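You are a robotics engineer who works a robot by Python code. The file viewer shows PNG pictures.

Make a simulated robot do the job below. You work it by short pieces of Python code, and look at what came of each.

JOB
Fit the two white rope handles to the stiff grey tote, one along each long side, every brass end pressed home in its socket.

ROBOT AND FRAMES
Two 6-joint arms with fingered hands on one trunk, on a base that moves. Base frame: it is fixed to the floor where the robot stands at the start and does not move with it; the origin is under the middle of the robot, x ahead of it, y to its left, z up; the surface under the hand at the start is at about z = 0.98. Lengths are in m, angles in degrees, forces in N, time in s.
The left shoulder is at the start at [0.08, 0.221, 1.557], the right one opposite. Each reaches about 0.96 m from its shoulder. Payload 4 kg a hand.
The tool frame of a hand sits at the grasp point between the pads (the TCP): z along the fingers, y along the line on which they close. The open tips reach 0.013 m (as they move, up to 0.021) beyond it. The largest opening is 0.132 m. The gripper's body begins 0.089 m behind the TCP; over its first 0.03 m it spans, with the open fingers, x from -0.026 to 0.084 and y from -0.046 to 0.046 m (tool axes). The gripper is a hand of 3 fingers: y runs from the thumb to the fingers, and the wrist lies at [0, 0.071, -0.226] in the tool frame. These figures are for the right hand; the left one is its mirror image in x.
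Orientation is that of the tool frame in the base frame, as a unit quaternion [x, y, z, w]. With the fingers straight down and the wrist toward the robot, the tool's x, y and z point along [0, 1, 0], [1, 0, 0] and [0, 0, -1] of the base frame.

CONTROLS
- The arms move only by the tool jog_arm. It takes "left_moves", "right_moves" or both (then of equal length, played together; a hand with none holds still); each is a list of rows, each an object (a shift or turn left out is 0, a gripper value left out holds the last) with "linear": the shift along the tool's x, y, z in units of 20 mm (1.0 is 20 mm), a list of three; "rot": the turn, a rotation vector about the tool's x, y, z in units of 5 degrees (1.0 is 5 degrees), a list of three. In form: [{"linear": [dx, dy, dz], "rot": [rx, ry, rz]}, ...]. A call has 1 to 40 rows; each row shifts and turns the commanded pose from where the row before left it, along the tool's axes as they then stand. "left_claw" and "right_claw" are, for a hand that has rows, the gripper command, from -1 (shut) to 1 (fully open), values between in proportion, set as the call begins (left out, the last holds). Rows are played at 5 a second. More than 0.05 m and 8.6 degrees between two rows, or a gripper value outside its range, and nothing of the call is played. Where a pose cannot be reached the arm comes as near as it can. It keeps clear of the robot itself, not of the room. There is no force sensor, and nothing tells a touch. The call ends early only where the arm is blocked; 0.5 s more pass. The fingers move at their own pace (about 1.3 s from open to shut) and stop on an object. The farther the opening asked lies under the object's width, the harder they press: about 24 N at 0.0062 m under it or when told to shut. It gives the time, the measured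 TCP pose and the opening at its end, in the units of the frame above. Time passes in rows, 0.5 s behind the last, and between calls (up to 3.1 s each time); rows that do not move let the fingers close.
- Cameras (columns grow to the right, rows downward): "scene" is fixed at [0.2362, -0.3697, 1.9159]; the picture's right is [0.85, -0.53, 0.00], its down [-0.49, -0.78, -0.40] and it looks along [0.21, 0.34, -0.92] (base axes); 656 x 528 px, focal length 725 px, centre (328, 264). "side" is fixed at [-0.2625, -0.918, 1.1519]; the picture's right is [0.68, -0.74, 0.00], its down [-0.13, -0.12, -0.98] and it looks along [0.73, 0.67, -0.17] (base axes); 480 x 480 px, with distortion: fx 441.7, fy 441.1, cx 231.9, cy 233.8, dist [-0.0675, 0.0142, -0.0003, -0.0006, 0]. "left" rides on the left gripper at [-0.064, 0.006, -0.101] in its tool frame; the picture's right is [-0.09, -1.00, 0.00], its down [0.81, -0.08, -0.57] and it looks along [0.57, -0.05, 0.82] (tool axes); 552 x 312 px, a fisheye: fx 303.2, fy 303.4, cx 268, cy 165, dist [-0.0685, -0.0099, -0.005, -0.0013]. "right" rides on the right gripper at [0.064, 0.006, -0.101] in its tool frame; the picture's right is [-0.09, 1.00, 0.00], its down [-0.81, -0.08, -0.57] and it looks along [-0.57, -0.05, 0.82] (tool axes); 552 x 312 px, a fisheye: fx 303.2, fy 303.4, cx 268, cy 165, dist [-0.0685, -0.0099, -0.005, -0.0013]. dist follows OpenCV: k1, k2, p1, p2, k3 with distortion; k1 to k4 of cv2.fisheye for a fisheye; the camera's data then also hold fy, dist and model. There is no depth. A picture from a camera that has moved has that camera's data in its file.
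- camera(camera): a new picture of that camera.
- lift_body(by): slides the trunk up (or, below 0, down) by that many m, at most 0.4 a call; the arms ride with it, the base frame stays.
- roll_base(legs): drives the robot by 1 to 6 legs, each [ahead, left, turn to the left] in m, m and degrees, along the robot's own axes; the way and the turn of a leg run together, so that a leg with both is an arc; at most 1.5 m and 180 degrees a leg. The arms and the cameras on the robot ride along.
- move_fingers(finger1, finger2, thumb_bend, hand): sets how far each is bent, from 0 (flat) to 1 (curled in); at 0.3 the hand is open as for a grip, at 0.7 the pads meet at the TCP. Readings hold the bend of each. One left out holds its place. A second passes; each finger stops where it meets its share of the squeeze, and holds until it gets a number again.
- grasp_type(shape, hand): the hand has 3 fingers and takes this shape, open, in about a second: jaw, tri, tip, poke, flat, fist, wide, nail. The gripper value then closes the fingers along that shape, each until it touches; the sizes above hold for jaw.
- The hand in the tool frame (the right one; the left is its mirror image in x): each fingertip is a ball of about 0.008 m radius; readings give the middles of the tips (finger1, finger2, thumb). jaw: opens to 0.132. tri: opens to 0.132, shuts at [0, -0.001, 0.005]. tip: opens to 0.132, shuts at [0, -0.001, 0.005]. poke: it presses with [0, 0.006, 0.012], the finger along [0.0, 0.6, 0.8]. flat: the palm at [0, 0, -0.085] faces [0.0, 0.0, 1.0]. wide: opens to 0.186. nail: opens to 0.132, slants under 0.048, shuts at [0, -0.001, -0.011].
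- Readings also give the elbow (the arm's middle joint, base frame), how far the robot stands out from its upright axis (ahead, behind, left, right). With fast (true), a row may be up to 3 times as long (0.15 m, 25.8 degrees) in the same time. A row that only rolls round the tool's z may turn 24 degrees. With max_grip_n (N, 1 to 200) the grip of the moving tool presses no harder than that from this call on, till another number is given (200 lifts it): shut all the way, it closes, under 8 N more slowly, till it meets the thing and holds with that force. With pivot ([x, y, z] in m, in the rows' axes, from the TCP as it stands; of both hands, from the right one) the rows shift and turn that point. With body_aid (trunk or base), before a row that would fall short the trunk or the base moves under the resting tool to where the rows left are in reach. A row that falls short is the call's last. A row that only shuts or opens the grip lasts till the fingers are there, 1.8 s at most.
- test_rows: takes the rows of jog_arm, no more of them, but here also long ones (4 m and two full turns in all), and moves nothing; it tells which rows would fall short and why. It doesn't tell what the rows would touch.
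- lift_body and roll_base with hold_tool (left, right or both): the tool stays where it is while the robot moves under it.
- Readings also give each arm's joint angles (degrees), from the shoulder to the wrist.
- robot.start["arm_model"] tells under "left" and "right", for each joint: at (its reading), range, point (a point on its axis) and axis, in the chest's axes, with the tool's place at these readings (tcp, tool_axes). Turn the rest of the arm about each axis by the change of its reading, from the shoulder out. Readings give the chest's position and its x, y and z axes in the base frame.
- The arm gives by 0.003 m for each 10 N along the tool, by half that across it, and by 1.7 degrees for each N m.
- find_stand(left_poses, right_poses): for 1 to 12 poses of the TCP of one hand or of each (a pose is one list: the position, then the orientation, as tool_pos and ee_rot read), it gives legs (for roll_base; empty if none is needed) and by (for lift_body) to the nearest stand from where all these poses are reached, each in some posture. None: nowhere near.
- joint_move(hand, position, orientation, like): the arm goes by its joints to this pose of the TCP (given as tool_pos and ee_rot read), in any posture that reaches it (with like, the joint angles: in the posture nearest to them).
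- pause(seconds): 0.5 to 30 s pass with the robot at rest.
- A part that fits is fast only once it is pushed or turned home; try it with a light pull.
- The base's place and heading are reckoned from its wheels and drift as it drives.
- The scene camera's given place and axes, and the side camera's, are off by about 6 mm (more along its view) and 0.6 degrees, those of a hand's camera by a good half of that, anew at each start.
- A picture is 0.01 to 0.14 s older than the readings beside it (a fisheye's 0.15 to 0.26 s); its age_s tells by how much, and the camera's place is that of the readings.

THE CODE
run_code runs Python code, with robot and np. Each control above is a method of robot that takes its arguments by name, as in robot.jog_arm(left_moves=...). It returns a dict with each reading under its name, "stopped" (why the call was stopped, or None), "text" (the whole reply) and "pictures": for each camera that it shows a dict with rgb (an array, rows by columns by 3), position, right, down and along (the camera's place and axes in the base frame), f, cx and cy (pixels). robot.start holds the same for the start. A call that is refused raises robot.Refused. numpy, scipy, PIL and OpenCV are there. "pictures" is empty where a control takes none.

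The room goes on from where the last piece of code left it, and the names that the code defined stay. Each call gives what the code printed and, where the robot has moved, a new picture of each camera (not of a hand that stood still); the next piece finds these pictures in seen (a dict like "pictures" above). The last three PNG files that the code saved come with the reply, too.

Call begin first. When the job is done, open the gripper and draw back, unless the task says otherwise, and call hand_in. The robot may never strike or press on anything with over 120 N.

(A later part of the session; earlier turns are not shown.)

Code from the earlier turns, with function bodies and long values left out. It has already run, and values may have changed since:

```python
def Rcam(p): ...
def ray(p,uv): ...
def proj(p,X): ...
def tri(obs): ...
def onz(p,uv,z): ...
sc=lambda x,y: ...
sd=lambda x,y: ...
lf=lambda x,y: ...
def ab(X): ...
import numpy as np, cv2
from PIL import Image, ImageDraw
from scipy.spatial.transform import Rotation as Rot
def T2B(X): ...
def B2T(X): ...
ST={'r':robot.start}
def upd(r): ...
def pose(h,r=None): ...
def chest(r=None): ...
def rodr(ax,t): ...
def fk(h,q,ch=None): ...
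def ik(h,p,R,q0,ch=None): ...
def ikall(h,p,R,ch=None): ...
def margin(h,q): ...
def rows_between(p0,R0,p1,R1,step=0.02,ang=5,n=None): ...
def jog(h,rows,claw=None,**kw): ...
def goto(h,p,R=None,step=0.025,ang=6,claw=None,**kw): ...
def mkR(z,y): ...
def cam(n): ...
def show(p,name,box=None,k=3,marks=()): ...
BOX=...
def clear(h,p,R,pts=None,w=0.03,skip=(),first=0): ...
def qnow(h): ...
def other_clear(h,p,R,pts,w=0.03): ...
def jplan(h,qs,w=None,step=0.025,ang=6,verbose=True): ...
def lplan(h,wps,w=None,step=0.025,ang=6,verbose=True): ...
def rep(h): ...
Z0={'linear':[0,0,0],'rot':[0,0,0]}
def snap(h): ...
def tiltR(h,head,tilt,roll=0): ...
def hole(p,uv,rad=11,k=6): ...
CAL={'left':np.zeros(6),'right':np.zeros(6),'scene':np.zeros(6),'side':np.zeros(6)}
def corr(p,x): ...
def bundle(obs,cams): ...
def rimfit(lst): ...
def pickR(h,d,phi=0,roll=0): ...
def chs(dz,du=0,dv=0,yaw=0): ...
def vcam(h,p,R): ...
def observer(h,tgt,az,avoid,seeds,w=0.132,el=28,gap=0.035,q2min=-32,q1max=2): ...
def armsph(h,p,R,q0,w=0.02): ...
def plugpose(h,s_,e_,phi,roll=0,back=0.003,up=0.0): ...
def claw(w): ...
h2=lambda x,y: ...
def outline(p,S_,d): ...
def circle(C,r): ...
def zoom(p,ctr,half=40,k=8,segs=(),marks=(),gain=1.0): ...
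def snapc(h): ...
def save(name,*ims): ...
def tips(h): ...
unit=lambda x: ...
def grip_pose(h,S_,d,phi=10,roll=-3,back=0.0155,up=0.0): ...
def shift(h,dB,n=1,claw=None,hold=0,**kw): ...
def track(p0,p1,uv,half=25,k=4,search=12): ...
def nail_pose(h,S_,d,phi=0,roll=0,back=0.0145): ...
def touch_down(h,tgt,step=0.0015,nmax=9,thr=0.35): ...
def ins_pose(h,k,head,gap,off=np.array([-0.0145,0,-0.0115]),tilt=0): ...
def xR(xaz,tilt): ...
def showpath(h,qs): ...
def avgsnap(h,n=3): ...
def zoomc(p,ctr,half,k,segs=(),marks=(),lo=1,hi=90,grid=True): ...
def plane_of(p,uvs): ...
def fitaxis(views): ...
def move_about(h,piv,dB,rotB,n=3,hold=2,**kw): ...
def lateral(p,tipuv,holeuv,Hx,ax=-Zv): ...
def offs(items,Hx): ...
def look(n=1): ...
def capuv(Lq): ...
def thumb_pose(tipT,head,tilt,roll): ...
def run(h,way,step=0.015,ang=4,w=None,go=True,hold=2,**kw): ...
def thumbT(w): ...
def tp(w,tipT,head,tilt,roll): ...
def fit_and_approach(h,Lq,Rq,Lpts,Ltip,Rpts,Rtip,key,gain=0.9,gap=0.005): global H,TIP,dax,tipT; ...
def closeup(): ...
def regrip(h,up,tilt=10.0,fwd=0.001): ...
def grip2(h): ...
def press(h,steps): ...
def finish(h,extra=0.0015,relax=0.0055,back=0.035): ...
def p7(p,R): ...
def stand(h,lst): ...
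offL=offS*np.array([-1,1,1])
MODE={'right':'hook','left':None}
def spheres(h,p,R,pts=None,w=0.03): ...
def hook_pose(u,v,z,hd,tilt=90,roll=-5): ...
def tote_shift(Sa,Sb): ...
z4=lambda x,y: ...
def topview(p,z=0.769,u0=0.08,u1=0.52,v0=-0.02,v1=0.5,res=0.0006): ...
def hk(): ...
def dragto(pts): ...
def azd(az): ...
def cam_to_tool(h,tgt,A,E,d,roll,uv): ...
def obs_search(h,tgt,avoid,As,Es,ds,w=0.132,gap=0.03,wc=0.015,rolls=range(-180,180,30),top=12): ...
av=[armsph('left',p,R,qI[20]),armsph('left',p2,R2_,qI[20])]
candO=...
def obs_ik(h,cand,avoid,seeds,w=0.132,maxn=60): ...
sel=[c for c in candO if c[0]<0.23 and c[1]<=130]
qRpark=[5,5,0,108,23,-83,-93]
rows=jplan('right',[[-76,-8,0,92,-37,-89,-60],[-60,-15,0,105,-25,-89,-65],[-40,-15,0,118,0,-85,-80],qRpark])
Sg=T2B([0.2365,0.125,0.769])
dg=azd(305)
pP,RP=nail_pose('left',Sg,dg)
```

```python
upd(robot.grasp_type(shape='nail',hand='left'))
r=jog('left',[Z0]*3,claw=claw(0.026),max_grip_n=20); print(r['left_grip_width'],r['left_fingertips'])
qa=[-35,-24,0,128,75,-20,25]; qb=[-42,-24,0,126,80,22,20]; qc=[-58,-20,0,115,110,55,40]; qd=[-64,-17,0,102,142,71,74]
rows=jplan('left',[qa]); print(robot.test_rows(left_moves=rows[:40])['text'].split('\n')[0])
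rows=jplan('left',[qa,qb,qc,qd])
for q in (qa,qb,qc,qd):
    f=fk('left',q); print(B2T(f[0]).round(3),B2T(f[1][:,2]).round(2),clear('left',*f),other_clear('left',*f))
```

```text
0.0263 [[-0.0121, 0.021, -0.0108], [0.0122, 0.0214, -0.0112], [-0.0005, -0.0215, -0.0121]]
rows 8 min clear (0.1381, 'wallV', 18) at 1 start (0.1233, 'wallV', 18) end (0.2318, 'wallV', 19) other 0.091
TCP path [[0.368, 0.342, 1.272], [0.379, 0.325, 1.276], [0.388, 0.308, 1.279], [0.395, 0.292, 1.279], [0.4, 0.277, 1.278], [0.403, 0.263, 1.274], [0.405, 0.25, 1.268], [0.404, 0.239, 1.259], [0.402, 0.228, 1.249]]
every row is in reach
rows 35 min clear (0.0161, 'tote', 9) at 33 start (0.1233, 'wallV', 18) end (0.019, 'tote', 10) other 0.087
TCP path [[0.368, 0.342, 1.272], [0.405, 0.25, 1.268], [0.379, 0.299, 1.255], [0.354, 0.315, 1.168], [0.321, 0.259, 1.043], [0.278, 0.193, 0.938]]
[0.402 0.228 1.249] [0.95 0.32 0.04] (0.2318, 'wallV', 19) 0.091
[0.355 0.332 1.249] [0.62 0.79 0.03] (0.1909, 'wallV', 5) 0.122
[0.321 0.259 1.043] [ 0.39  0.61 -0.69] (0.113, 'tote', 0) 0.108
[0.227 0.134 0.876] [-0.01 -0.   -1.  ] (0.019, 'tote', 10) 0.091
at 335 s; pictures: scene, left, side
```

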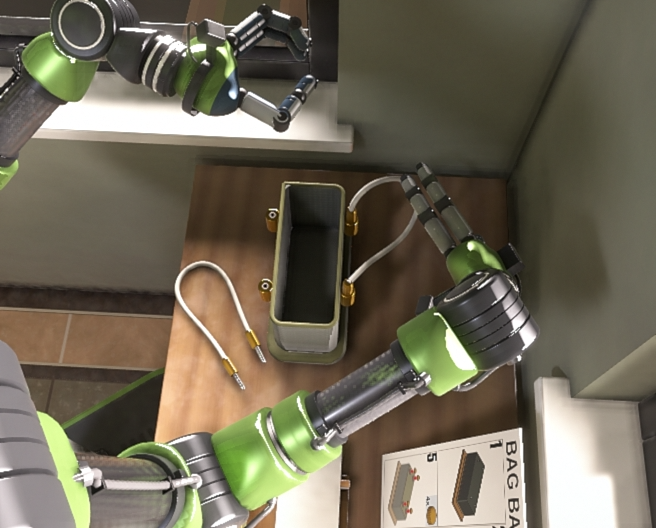

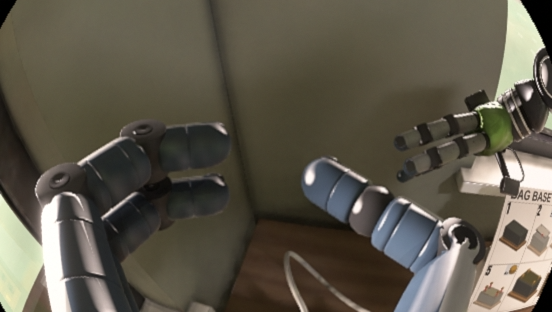

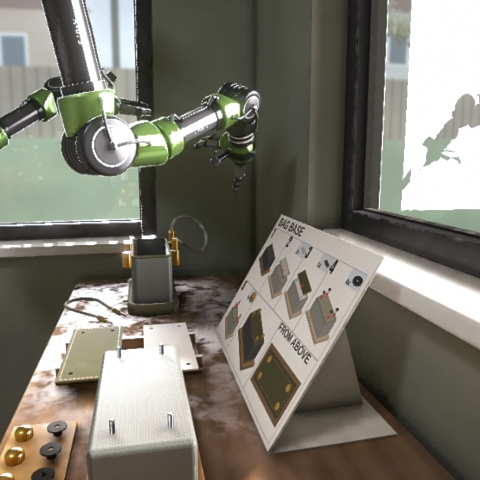

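```python
rows=jplan('left',[qa]); jog('left',rows+[Z0]); rep('left')
rows=jplan('left',[qb]); t=robot.test_rows(left_moves=rows)['text'].split('\n')[0]; print(t)
f=fk('left',qb)
r=upd(robot.joint_move(hand='left',position=list(map(float,f[0])),orientation=list(map(float,Rot.from_matrix(f[1]).as_quat())),like=[float(x) for x in qb])); rep('left'); print(chest()[0])
```

```text
rows 8 min clear (0.1381, 'wallV', 18) at 1 start (0.1233, 'wallV', 18) end (0.2318, 'wallV', 19) other 0.091
TCP path [[0.368, 0.342, 1.272], [0.379, 0.325, 1.276], [0.388, 0.308, 1.279], [0.395, 0.292, 1.279], [0.4, 0.277, 1.278], [0.403, 0.263, 1.274], [0.405, 0.25, 1.268], [0.404, 0.239, 1.259], [0.402, 0.228, 1.249]]
left T [0.4051 0.228  1.2489] z [0.946 0.321 0.041] y [-0.31   0.935 -0.174] q [-35.2, -24.1, 0.0, 128.0, 75.3, -19.5, 24.5] w 0.0263 t 336.8
  ! left joints allow a turn about the tool's z of: [300.0, 0.0]
rows 6 min clear (0.1915, 'wallV', 5) at 6 start (0.2315, 'wallV', 19) end (0.1915, 'wallV', 5) other 0.092
TCP path [[0.401, 0.228, 1.249], [0.399, 0.246, 1.253], [0.394, 0.264, 1.255], [0.388, 0.282, 1.256], [0.379, 0.3, 1.255], [0.368, 0.316, 1.253], [0.355, 0.332, 1.249]]
every row is in reach
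left T [0.3549 0.3317 1.2493] z [0.617 0.786 0.031] y [-0.727  0.585 -0.358] q [-42.1, -24.8, 0.0, 126.7, 79.9, 21.9, 20.2] w 0.0263 t 338.4
[0.0016 0.0007 1.5395]
at 338 s; pictures: scene, left, side
```

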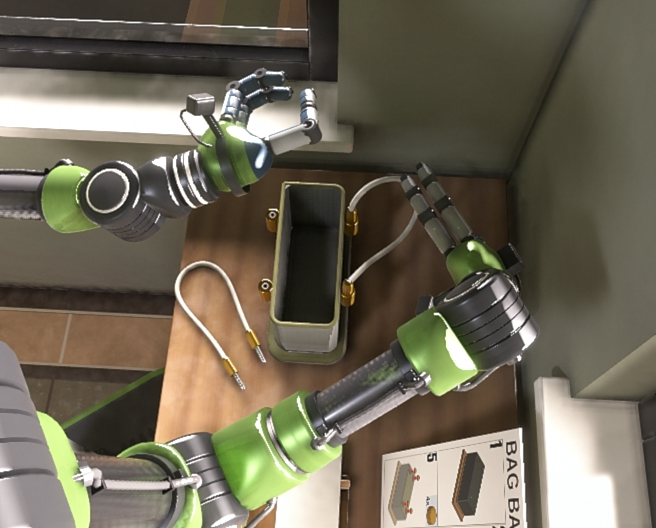

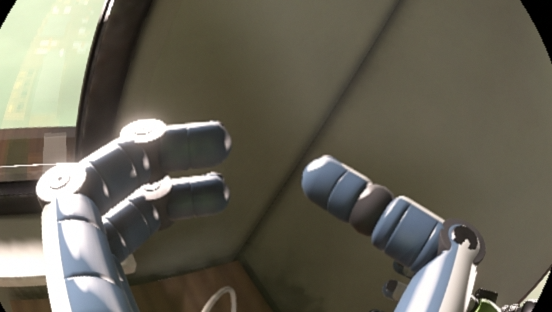

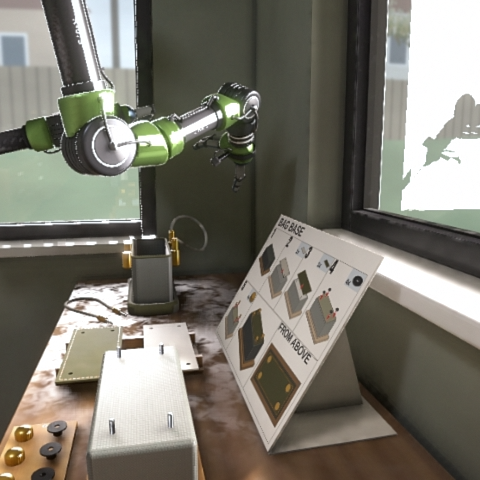

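```python
def dry(h,way,step=0.05,ang=8):
    rows=lplan(h,way,step=step,ang=ang,w=0.014); t=robot.test_rows(**{h+'_moves':rows[:40]})['text'].split('\n')[0]; print(len(rows),t[:250])
for hd in (20,10):
    dry('left',[ins_pose('left','R2',65,0.10,off=offL),ins_pose('left','R2',hd,0.08,off=offL),ins_pose('left','R2',hd,0.0,off=offL*[1.3,1,1],tilt=10)])
dry('left',[ins_pose('left','R1',65,0.10,off=offL),ins_pose('left','R1',60,0.0,off=offL*[1.3,1,1],tilt=10)])
qd2=ik('left',pP+T2B([-0.015,-0.015,0.21]),RP,qd)[0]
rows=jplan('left',[[-55,-20,0,122,105,50,35],qd2]); t=robot.test_rows(left_moves=rows[:40])['text'].split('\n')[0]; print(t)
if t.startswith('every'):
    jog('left',rows); rep('left')
    run('left',[(pP+T2B([-0.005,-0.005,0.12]),RP),(pP+T2B([0,0,0.045]),RP)],step=0.02)
    Lq=avgsnap('left',2); zl=zoomc(Lq,Sg,(90,80),5,outline(Lq,Sg,dg),hi=98); save('a.png',zl[0])
```

```text
rows 13 ikerr 0.0 maxdq 40.8 margin 17.4 clear (0.0003, 'sR2', 0) at 12 other 0.102 qend [  6. -21.   0.  80. -80.  60. 155.]
13 every row is in reach
rows 14 ikerr 0.0 maxdq 43.7 margin 14.8 clear (0.0002, 'tote', 0) at 13 other 0.102 qend [ 14. -17.   0.  77. -90.  75. 157.]
14 every row is in reach
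rows 8 ikerr 0.0 maxdq 8.9 margin 25.6 clear (-0.0009, 'sR1', 0) at 7 other 0.103 qend [-73. -12.   0.  73.  81.  59.  36.]
8 every row is in reach
rows 20 min clear (0.0867, 'tote', 8) at 18 start (0.1916, 'wallV', 5) end (0.0885, 'tote', 9) other 0.076
TCP path [[0.351, 0.331, 1.25], [0.353, 0.322, 1.206], [0.35, 0.3, 1.157], [0.338, 0.269, 1.105], [0.314, 0.233, 1.055], [0.283, 0.192, 1.014], [0.243, 0.149, 0.982]]
every row is in reach
left T [0.2166 0.1208 0.966 ] z [-0.002  0.    -1.   ] y [-0.821 -0.571  0.001] q [-68.1, -18.7, 0.0, 118.5, 142.7, 85.0, 68.3] w 0.0263 t 343.0
  ! left joints allow a turn about the tool's z of: [40.0, -40.0]
rows 9 ikerr 0.0 maxdq 4.3 margin 21.2 clear (0.0163, 'tote', 10) at 8 other 0.074 qend [-64. -14.   0.  86. 138.  61.  83.]
left T [0.23   0.1379 0.8038] z [ 0.002 -0.    -1.   ] y [-0.817 -0.576 -0.001] q [-63.6, -14.2, 0.0, 86.9, 137.9, 61.1, 82.9] w 0.0263 t 345.4
  ! left joints allow a turn about the tool's z of: [40.0, -90.0]
at 345 s; pictures: scene, left, side, a.png
```

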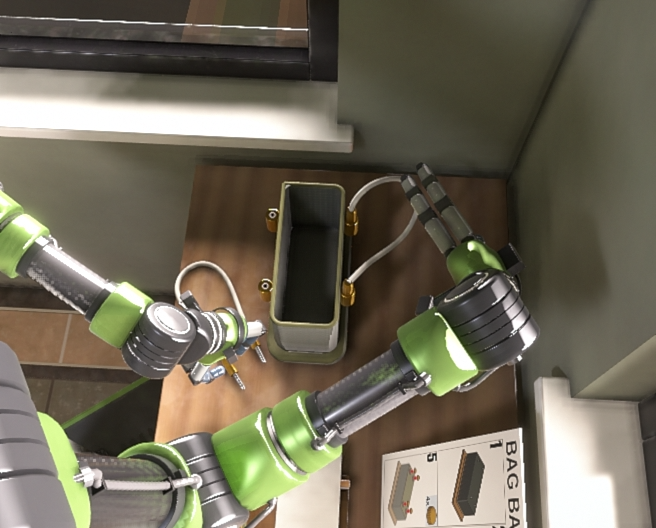

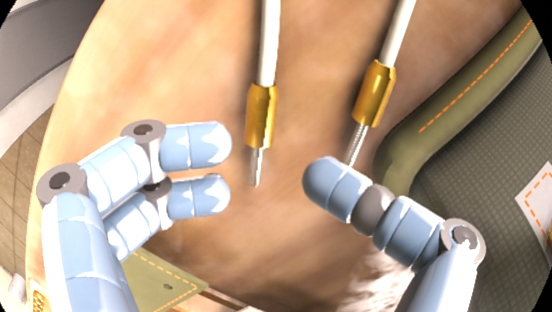

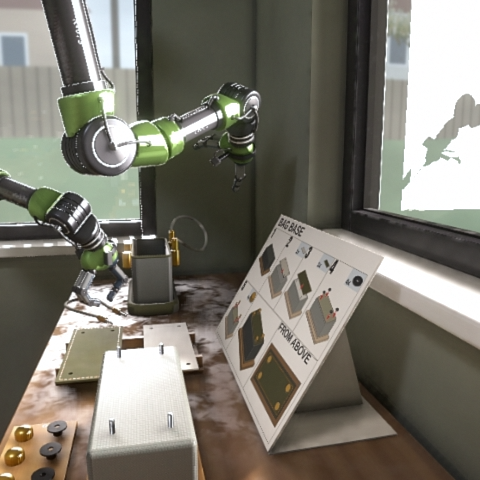

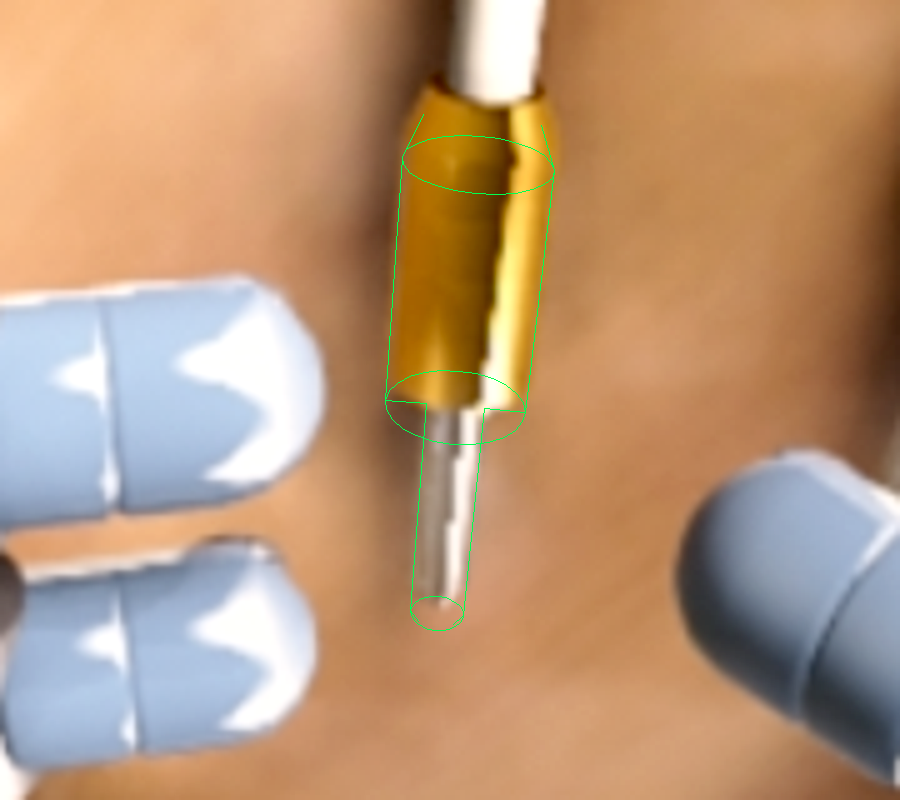

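```python
Sg=Sg-dg*0.0033+T2B([0.82,0.57,0])*0.0002
pP,RP=nail_pose('left',Sg,dg)
z0=zoomc(Lq,Sg,(50,70),5,outline(Lq,Sg,dg),hi=98)
run('left',[(pP+T2B([0,0,0.018]),RP)],step=0.01,hold=3)
Lq=avgsnap('left',2); zl=zoomc(Lq,Sg,(90,80),5,outline(Lq,Sg,dg),hi=98); save('a.png',z0[0],zl[0])
print(B2T(pP),clear('left',pP,RP,w=0.026,skip=('table',)))
```

```text
rows 3 ikerr 0.0 maxdq 2.4 margin 26.5 clear (0.0158, 'tote', 10) at 0 other 0.13 qend [-63. -12.   0.  80. 136.  57.  86.]
left T [0.2265 0.1395 0.7741] z [ 0.004 -0.001 -1.   ] y [-0.817 -0.576 -0.003] q [-63.8, -12.6, 0.0, 80.3, 135.8, 57.5, 87.1] w 0.0263 t 346.6
  ! left joints allow a turn about the tool's z of: [40.0, -90.0]
[0.2265 0.1397 0.7575] (0.0082, 'tray', 10)
at 347 s; pictures: scene, left, side, a.png
```

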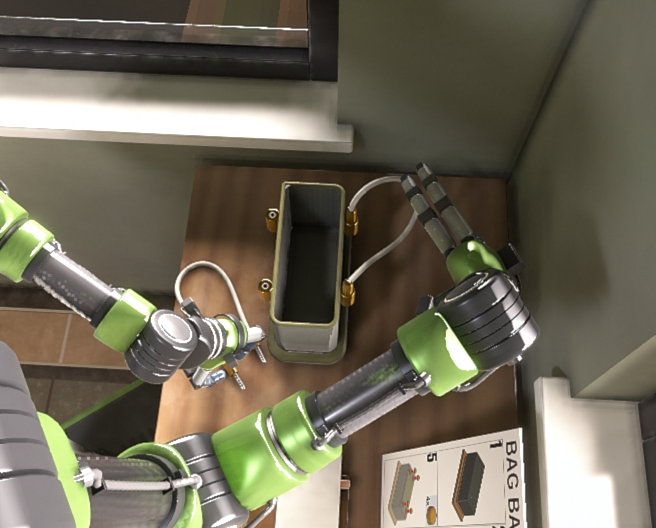

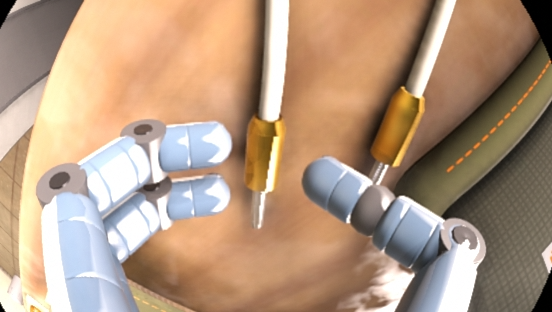

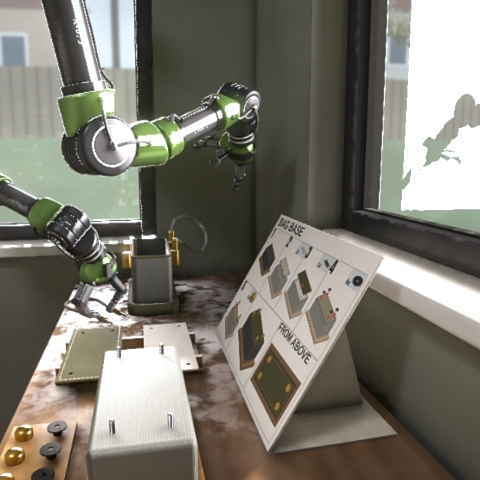

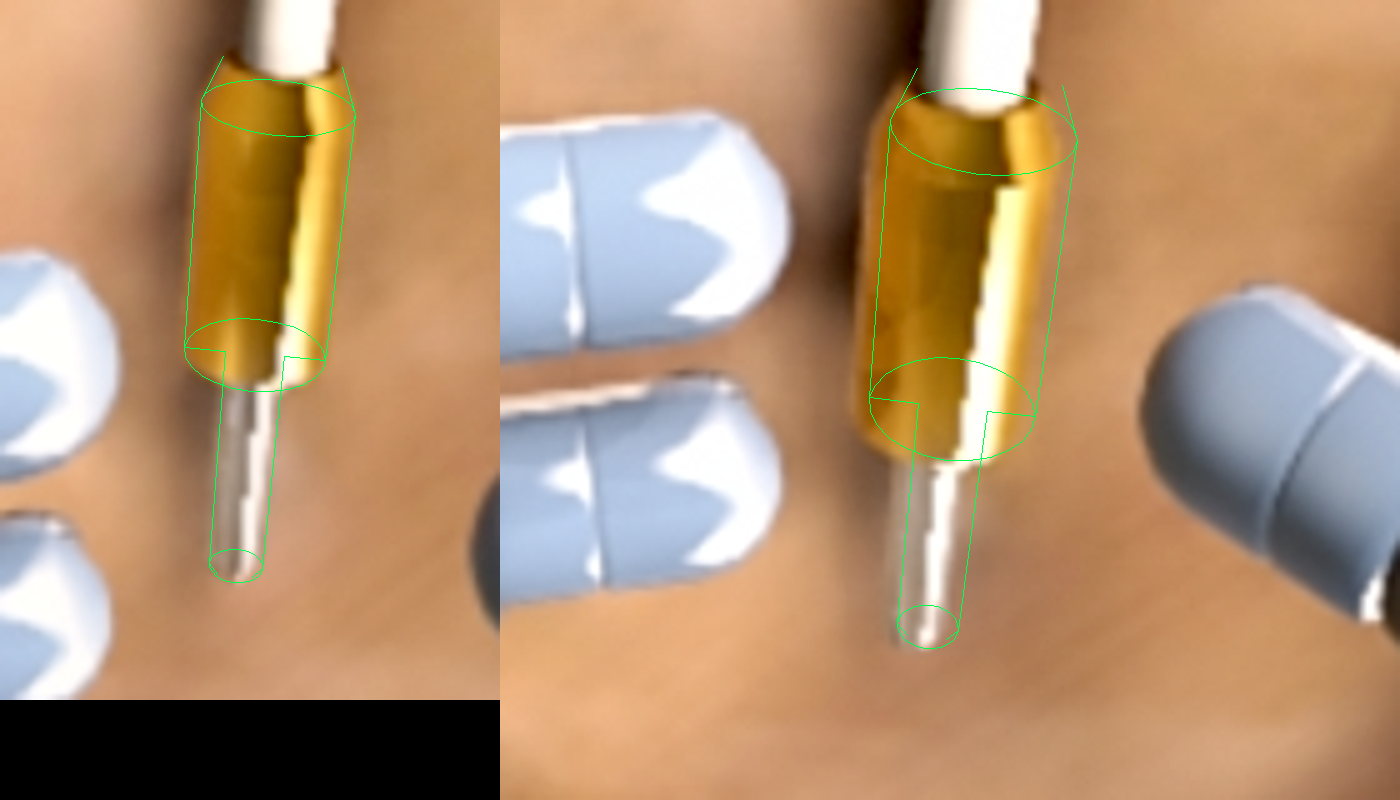

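```python
shift('left',T2B([-0.82,-0.57,0])*0.0004+np.array([0,0,-0.010]),3,hold=2); rep('left')
pp=touch_down('left',Sg-dg*0.012,nmax=7)
zl=zoomc(pp,(265,185),(110,85),5,outline(pp,Sg,dg),hi=98); save('a.png',zl[0])
```

```text
left T [0.2253 0.1396 0.7657] z [ 0.002 -0.    -1.   ] y [-0.817 -0.576 -0.001] q [-63.7, -12.0, 0.0, 78.0, 135.0, 56.3, 88.4] w 0.0263 t 347.7
  ! left joints allow a turn about the tool's z of: [40.0, -90.0]
[0.2243 0.1387 0.7639] moved 0.53 [1.5  1.25] 0.995 [[-0.0121, 0.021, -0.0108], [0.0122, 0.0214, -0.0112], [-0.0005, -0.0215, -0.0121]] 0.0263
[0.2264 0.1385 0.7621] moved 1.17 [0.25 2.75] 0.993 [[-0.0121, 0.021, -0.0108], [0.0122, 0.0214, -0.0112], [-0.0005, -0.0215, -0.0121]] 0.0263
[0.2261 0.1401 0.7602] moved 1.16 [1.25 2.75] 0.989 [[-0.0121, 0.021, -0.0108], [0.0122, 0.0214, -0.0112], [-0.0005, -0.0215, -0.0121]] 0.0263
[0.2269 0.1383 0.7598] moved 1.3 [-1.5   3.25] 0.995 [[-0.0121, 0.021, -0.0108], [0.0122, 0.0214, -0.0112], [-0.0005, -0.0215, -0.0121]] 0.0263
[0.2271 0.1385 0.7593] moved 0.2 [-0.5  0.5] 0.99 [[-0.0121, 0.021, -0.0108], [0.0122, 0.0214, -0.0112], [-0.0005, -0.0215, -0.0121]] 0.0264
[0.2271 0.1397 0.7578] moved 0.49 [-1.    1.25] 0.989 [[-0.0121, 0.021, -0.0108], [0.0122, 0.0214, -0.0112], [-0.0002, -0.021, -0.0119]] 0.0263
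at 353 s; pictures: scene, left, side, a.png
```

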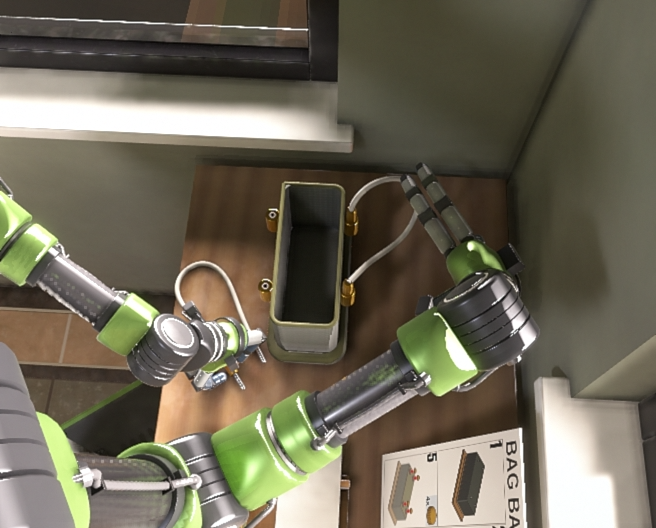

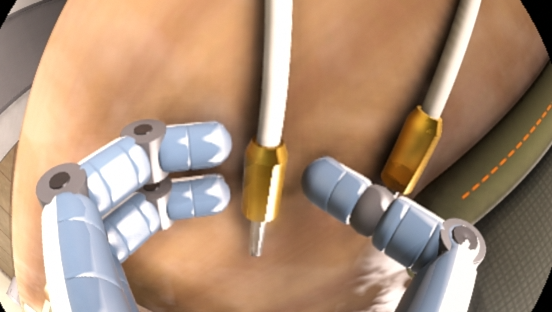

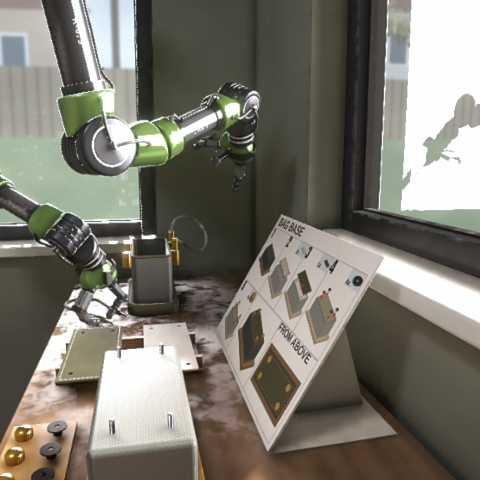

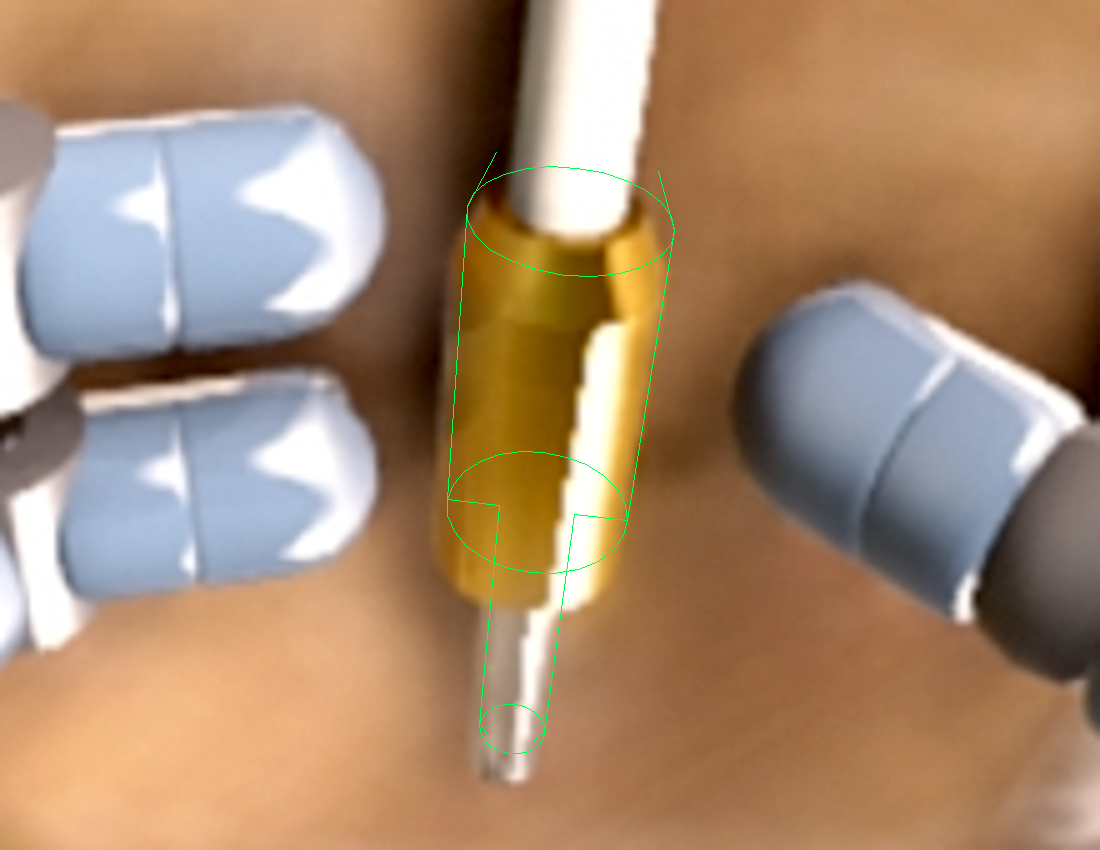

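```python
def tooloverlay(h,pp,off,k=5,ctr=(265,185),half=(110,85)):
    p,R=pp['tool']; sx=1 if h=='left' else -1
    return zoomc(pp,ctr,half,k,outline(pp,p+R@np.array(off),R[:,0]*sx),marks=[p+R@np.array(t) for t in ST['r'][h+'_fingertips']],hi=98)
z0=tooloverlay('left',pp,[0.0145,0,-0.0110],k=4)
shift('left',[0,0,0.004],2,hold=1); shift('left',dg*0.0033+T2B([-0.82,-0.57,0])*0.0005,2,hold=2); shift('left',[0,0,-0.0022],2,hold=2); rep('left')
pp=avgsnap('left',2); z1=tooloverlay('left',pp,[0.0145,0,-0.0105],k=4); save('a.png',z0[0],z1[0])
```

```text
left T [0.2276 0.1376 0.7594] z [ 0.004 -0.001 -1.   ] y [-0.817 -0.576 -0.003] q [-64.1, -11.0, 0.0, 75.7, 134.3, 55.7, 89.9] w 0.0267 t 355.9
  ! left joints allow a turn about the tool's z of: [40.0, -90.0]
at 356 s; pictures: scene, left, side, a.png
```

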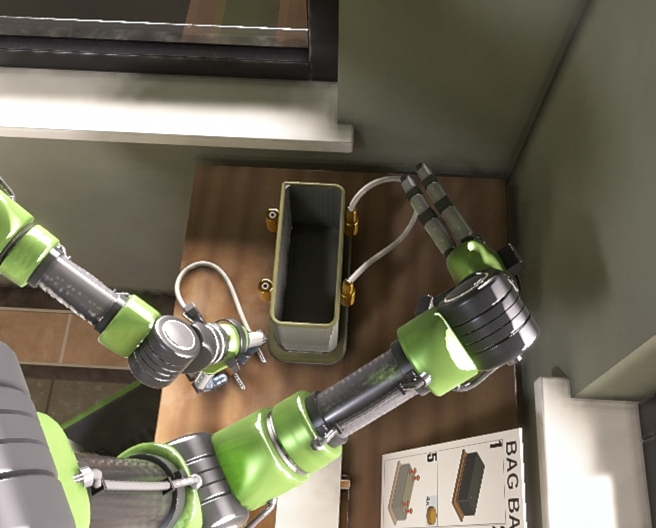

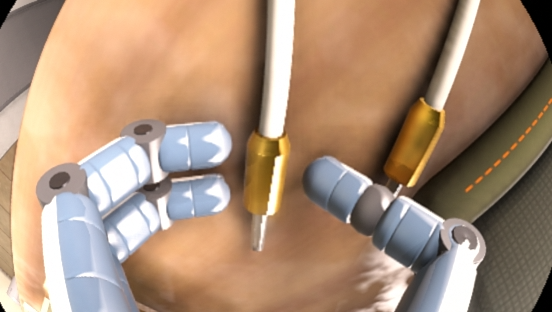

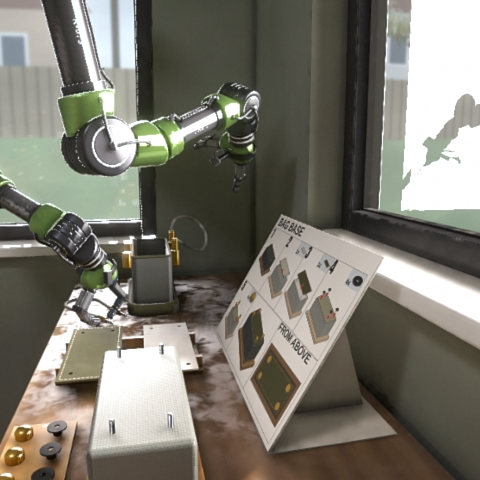

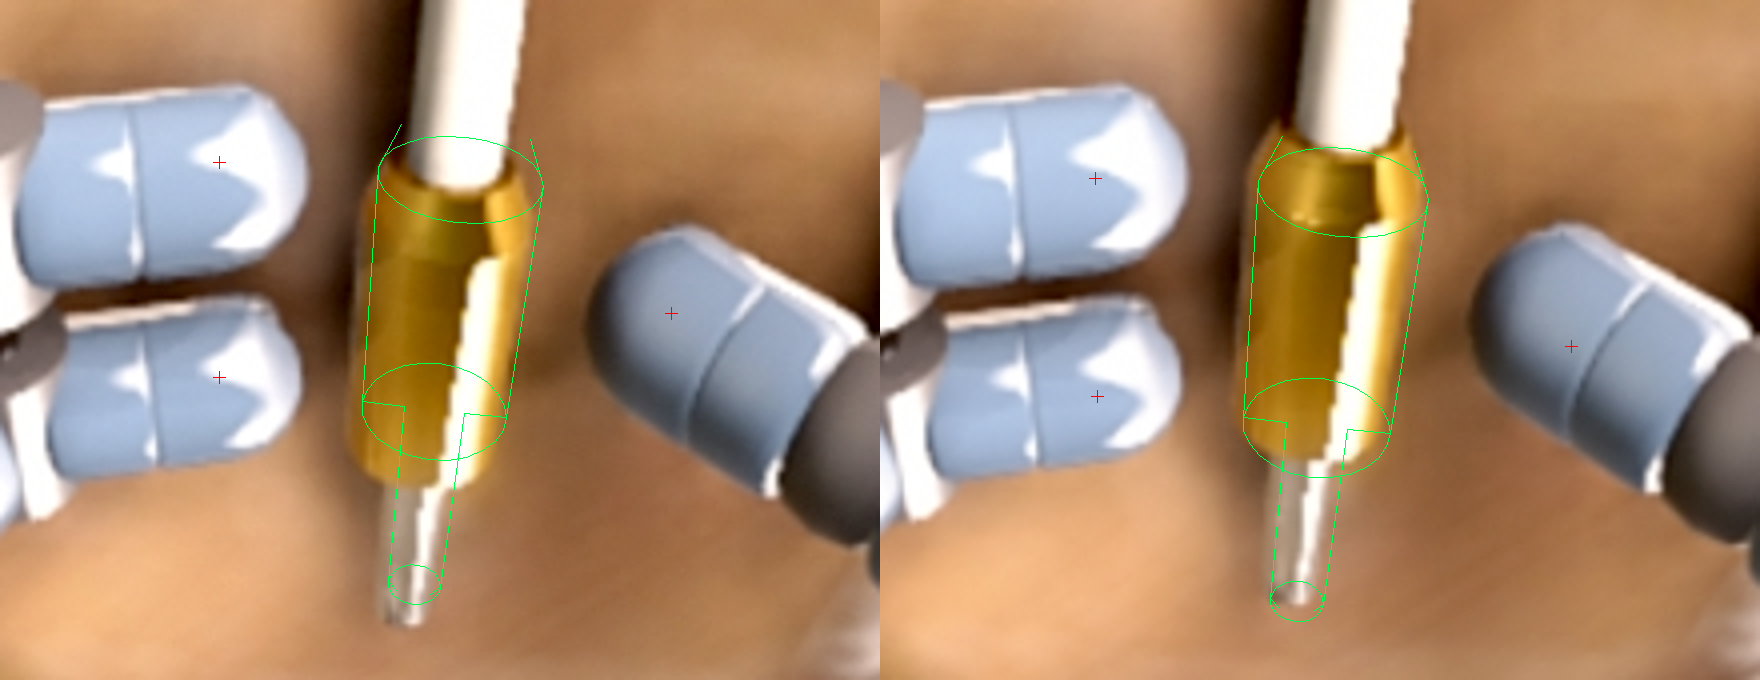

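```python
def toolcam(h,pic):
    c=corr(vcam(h,np.zeros(3),np.eye(3)),CAL[h]); c['rgb']=pic['rgb']; return c
def tooloverlay(h,pp,off,k=5,ctr=(265,185),half=(110,85),d=None):
    c=toolcam(h,pp); sx=1 if h=='left' else -1
    return zoomc(c,ctr,half,k,outline(c,np.array(off),np.array([sx,0,0.]) if d is None else d),marks=[np.array(t) for t in ST['r'][h+'_fingertips']],hi=98)
r=jog('left',[Z0]*5,claw=-1,max_grip_n=5); print(r['left_grip_width'],r['left_fingertips'])
pa=snapc('left'); z0=tooloverlay('left',pa,offL,k=4)
r=shift('left',[0,0,0.024],3,hold=2); print(r['left_grip_width'],r['left_fingertips']); rep('left')
pb=snapc('left'); z1=tooloverlay('left',pb,offL,k=4); save('a.png',z0[0],z1[0])
```

```text
0.012 [[-0.0119, 0.0125, -0.011], [0.0121, 0.0126, -0.0111], [0.0, -0.0147, -0.0132]]
0.0115 [[-0.0119, 0.0125, -0.011], [0.0121, 0.0126, -0.0111], [0.0004, -0.0156, -0.0124]]
left T [0.2272 0.1377 0.7801] z [ 0.002 -0.002 -1.   ] y [-0.817 -0.576  0.   ] q [-64.1, -12.8, 0.0, 81.6, 136.3, 58.6, 86.4] w 0.0115 t 358.9
  ! left joints allow a turn about the tool's z of: [40.0, -90.0]
at 359 s; pictures: scene, left, side, a.png
```

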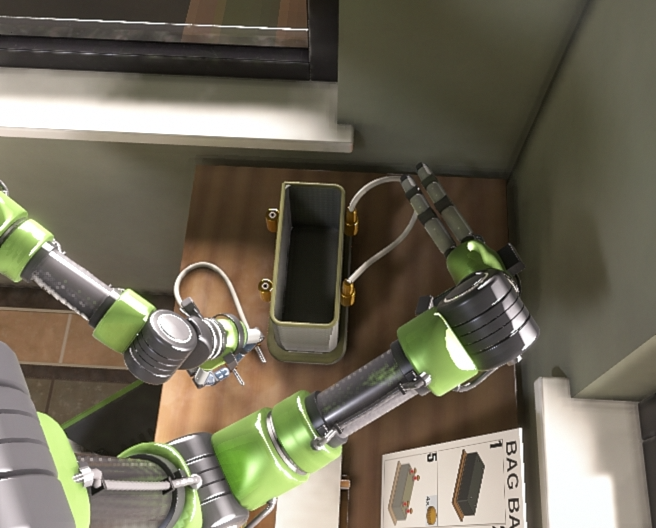

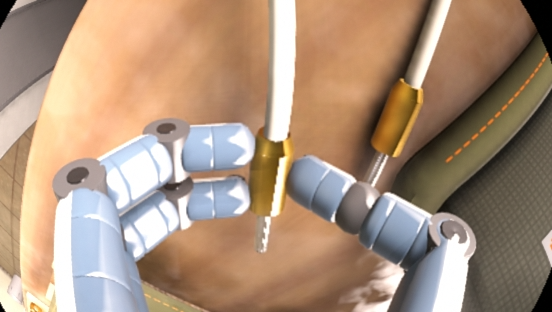

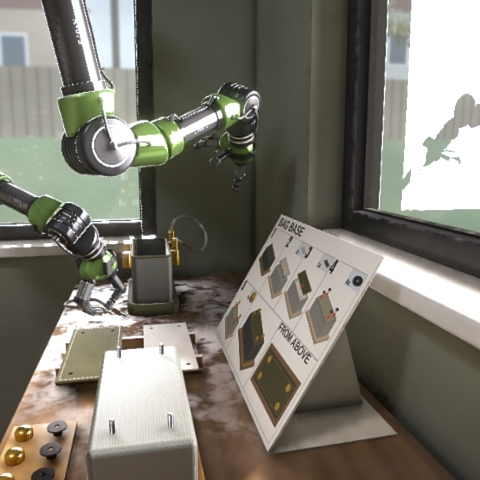

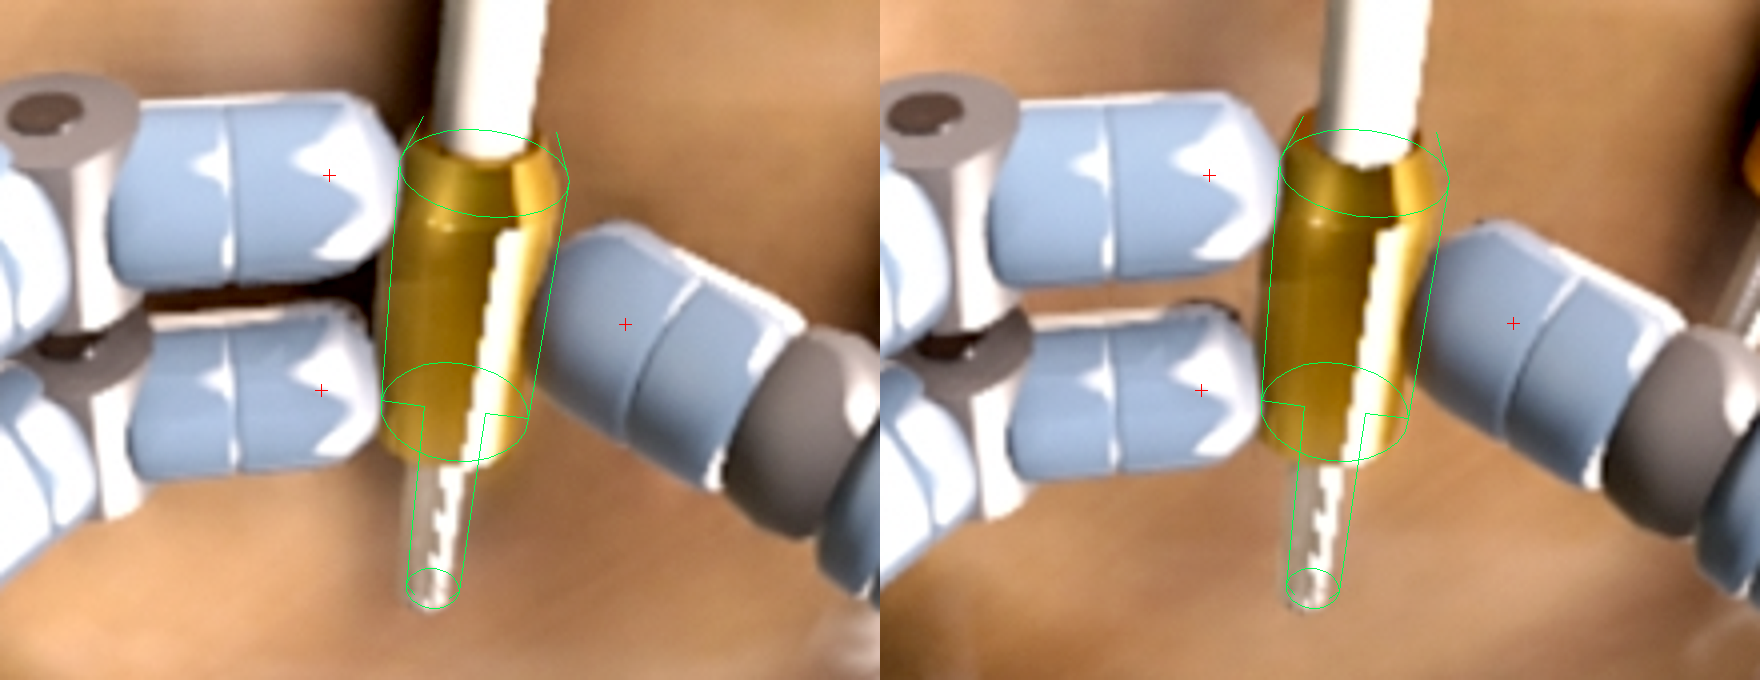

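```python
r=jog('left',[Z0]*3,claw=-1,max_grip_n=12); print(r['left_grip_width'],r['left_fingertips'])
p,R=pose('left'); run('left',[(p+T2B([-0.01,-0.005,0.03]),R),(p+T2B([-0.025,-0.01,0.10]),R)],step=0.01)
ch0=chest()
for dz in (0,0.08):
  ch=(ch0[0]+[0,0,dz],ch0[1])
  for (u,v) in ((0.2,0.10),(0.2,0.15),(0.2,0.2),(0.2,0.25)):
    q=np.array([-64,-10,0,75,135,55,89.]); out=[]
    for az in range(310,199,-5):
        p,R=nail_pose('left',T2B([u,v,0.769]),azd(az)); q,e=ik('left',p,R,q,ch)
        if az%20==0 or az==310: out.append('%d:%s%s'%(az,q[4:].round(0).astype(int).tolist(),'' if e<1 else '!'))
    print(dz,(u,v),' '.join(out))
```

```text
0.0106 [[-0.0122, 0.012, -0.0105], [0.012, 0.0124, -0.0107], [-0.0003, -0.0139, -0.0131]]
rows 12 ikerr 0.0 maxdq 2.1 margin 23.3 clear (0.0199, 'tote', 10) at 0 other 0.095 qend [-69. -20.   0. 105. 141.  73.  78.]
left T [0.2039 0.1256 0.8813] z [ 0.004 -0.001 -1.   ] y [-0.817 -0.576 -0.003] q [-69.4, -20.0, 0.0, 105.1, 140.5, 74.2, 78.9] w 0.0105 t 363.1
  ! left joints allow a turn about the tool's z of: [40.0, -70.0]
0 (0.2, 0.1) 310:[135, 65, 100] 300:[134, 57, 92] 280:[137, 41, 72] 260:[153, 27, 38] 240:[164, 22, 14]! 220:[164, 20, 1]! 200:[164, 19, -11]!
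0 (0.2, 0.15) 310:[134, 58, 94] 300:[134, 50, 85] 280:[141, 34, 60] 260:[164, 23, 20]! 240:[164, 20, 8]! 220:[164, 19, -4]! 200:[164, 20, -17]!
0 (0.2, 0.2) 310:[134, 49, 85] 300:[136, 41, 74] 280:[153, 26, 39] 260:[164, 21, 14]! 240:[164, 19, 2]! 220:[164, 19, -11]! 200:[164, 20, -23]!
0 (0.2, 0.25) 310:[136, 40, 73] 300:[142, 32, 58] 280:[164, 22, 19]! 260:[164, 19, 7]! 240:[164, 18, -5]! 220:[164, 19, -17]! 200:[164, 22, -30]!
0.08 (0.2, 0.1) 310:[127, 53, 116] 300:[124, 46, 109] 280:[119, 31, 94] 260:[126, 15, 68] 240:[164, 6, 13]! 220:[164, 4, 0]! 200:[164, 3, -13]!
0.08 (0.2, 0.15) 310:[124, 47, 110] 300:[121, 40, 103] 280:[119, 23, 86] 260:[153, 8, 31] 240:[164, 4, 7]! 220:[164, 3, -6]! 200:[164, 4, -18]!
0.08 (0.2, 0.2) 310:[121, 40, 103] 300:[119, 32, 95] 280:[124, 14, 69] 260:[164, 5, 13]! 240:[164, 4, 0]! 220:[164, 3, -12]! 200:[164, 5, -25]!
0.08 (0.2, 0.25) 310:[118, 31, 94] 300:[118, 22, 84] 280:[164, 7, 18] 260:[164, 4, 6]! 240:[164, 3, -7]! 220:[164, 4, -19]! 200:[164, 7, -32]!
at 363 s; pictures: scene, left, side
```

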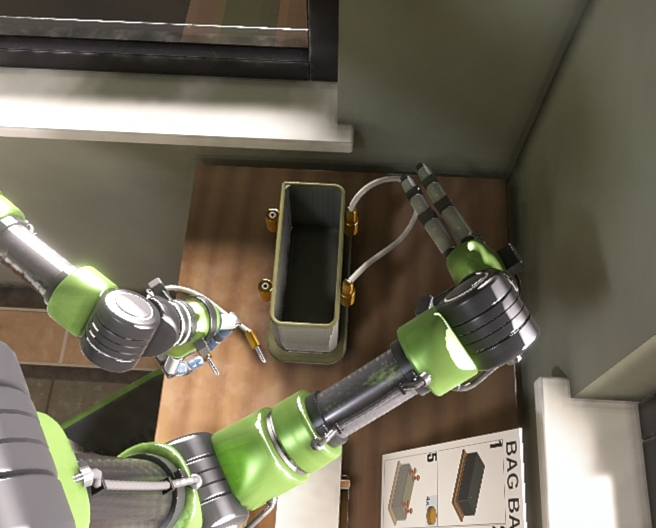

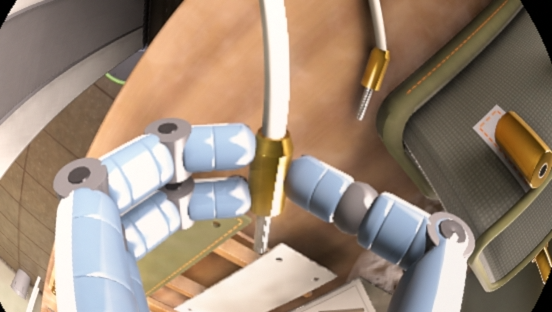

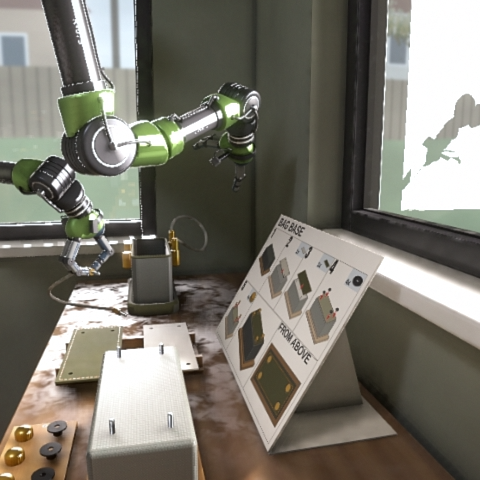

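```python
def LP(u,v,z,hd,tilt): return T2B([u,v,z]),tiltR('left',hd,tilt)
full=[LP(0.215,0.13,0.95,115,80),LP(0.24,0.15,0.99,85,55),LP(0.27,0.17,1.0,55,30),LP(0.28,0.18,1.0,25,12),LP(0.275,0.17,1.0,0,5)]
for n in (2,3,4,5): dry('left',full[:n],step=0.04,ang=7)
run('left',full[:2],step=0.012,ang=4)
def views():
    Sc=snapc('scene'); Sd=snapc('side')
    a_=np.array(Image.fromarray(Sc['rgb']).crop((100,130,420,450)).resize((800,800),Image.BICUBIC)); b_=np.array(Image.fromarray(Sd['rgb']).crop((20,150,230,360)).resize((800,800),Image.BICUBIC))
    save('a.png',a_,b_); return Sc,Sd
Sc,Sd=views()
```

```text
rows 9 ikerr 0.0 maxdq 7.6 margin 23.0 clear (0.0479, 'tote', 10) at 0 other 0.027 qend [-77. -13.   0. 111. 131.  82.  26.]
9 every row is in reach
rows 15 ikerr 0.0 maxdq 7.6 margin 23.0 clear (0.0479, 'tote', 10) at 0 other 0.027 qend [-82. -21.   0. 107. 113.  60.  12.]
15 every row is in reach
rows 20 ikerr 0.0 maxdq 20.4 margin 23.0 clear (0.0479, 'tote', 10) at 0 other 0.027 qend [-70. -33.   0. 102.  62.  23.  41.]
20 every row is in reach
rows 24 ikerr 0.0 maxdq 51.6 margin 21.5 clear (0.0479, 'tote', 10) at 0 other 0.027 qend [-27. -34.   0.  97. -71.  50. 151.]
24 every row is in reach
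rows 16 ikerr 0.0 maxdq 4.0 margin 23.0 clear (0.0442, 'tote', 10) at 0 other 0.027 qend [-77. -13.   0. 111. 131.  82.  26.]
left T [0.2395 0.1497 0.9894] z [ 0.047  0.571 -0.819] y [-0.997  0.083  0.001] q [-77.0, -13.7, 0.0, 111.5, 131.1, 82.2, 25.9] w 0.0105 t 366.7
  ! left joints allow a turn about the tool's z of: [40.0, -60.0]
at 367 s; pictures: scene, left, side, a.png
```

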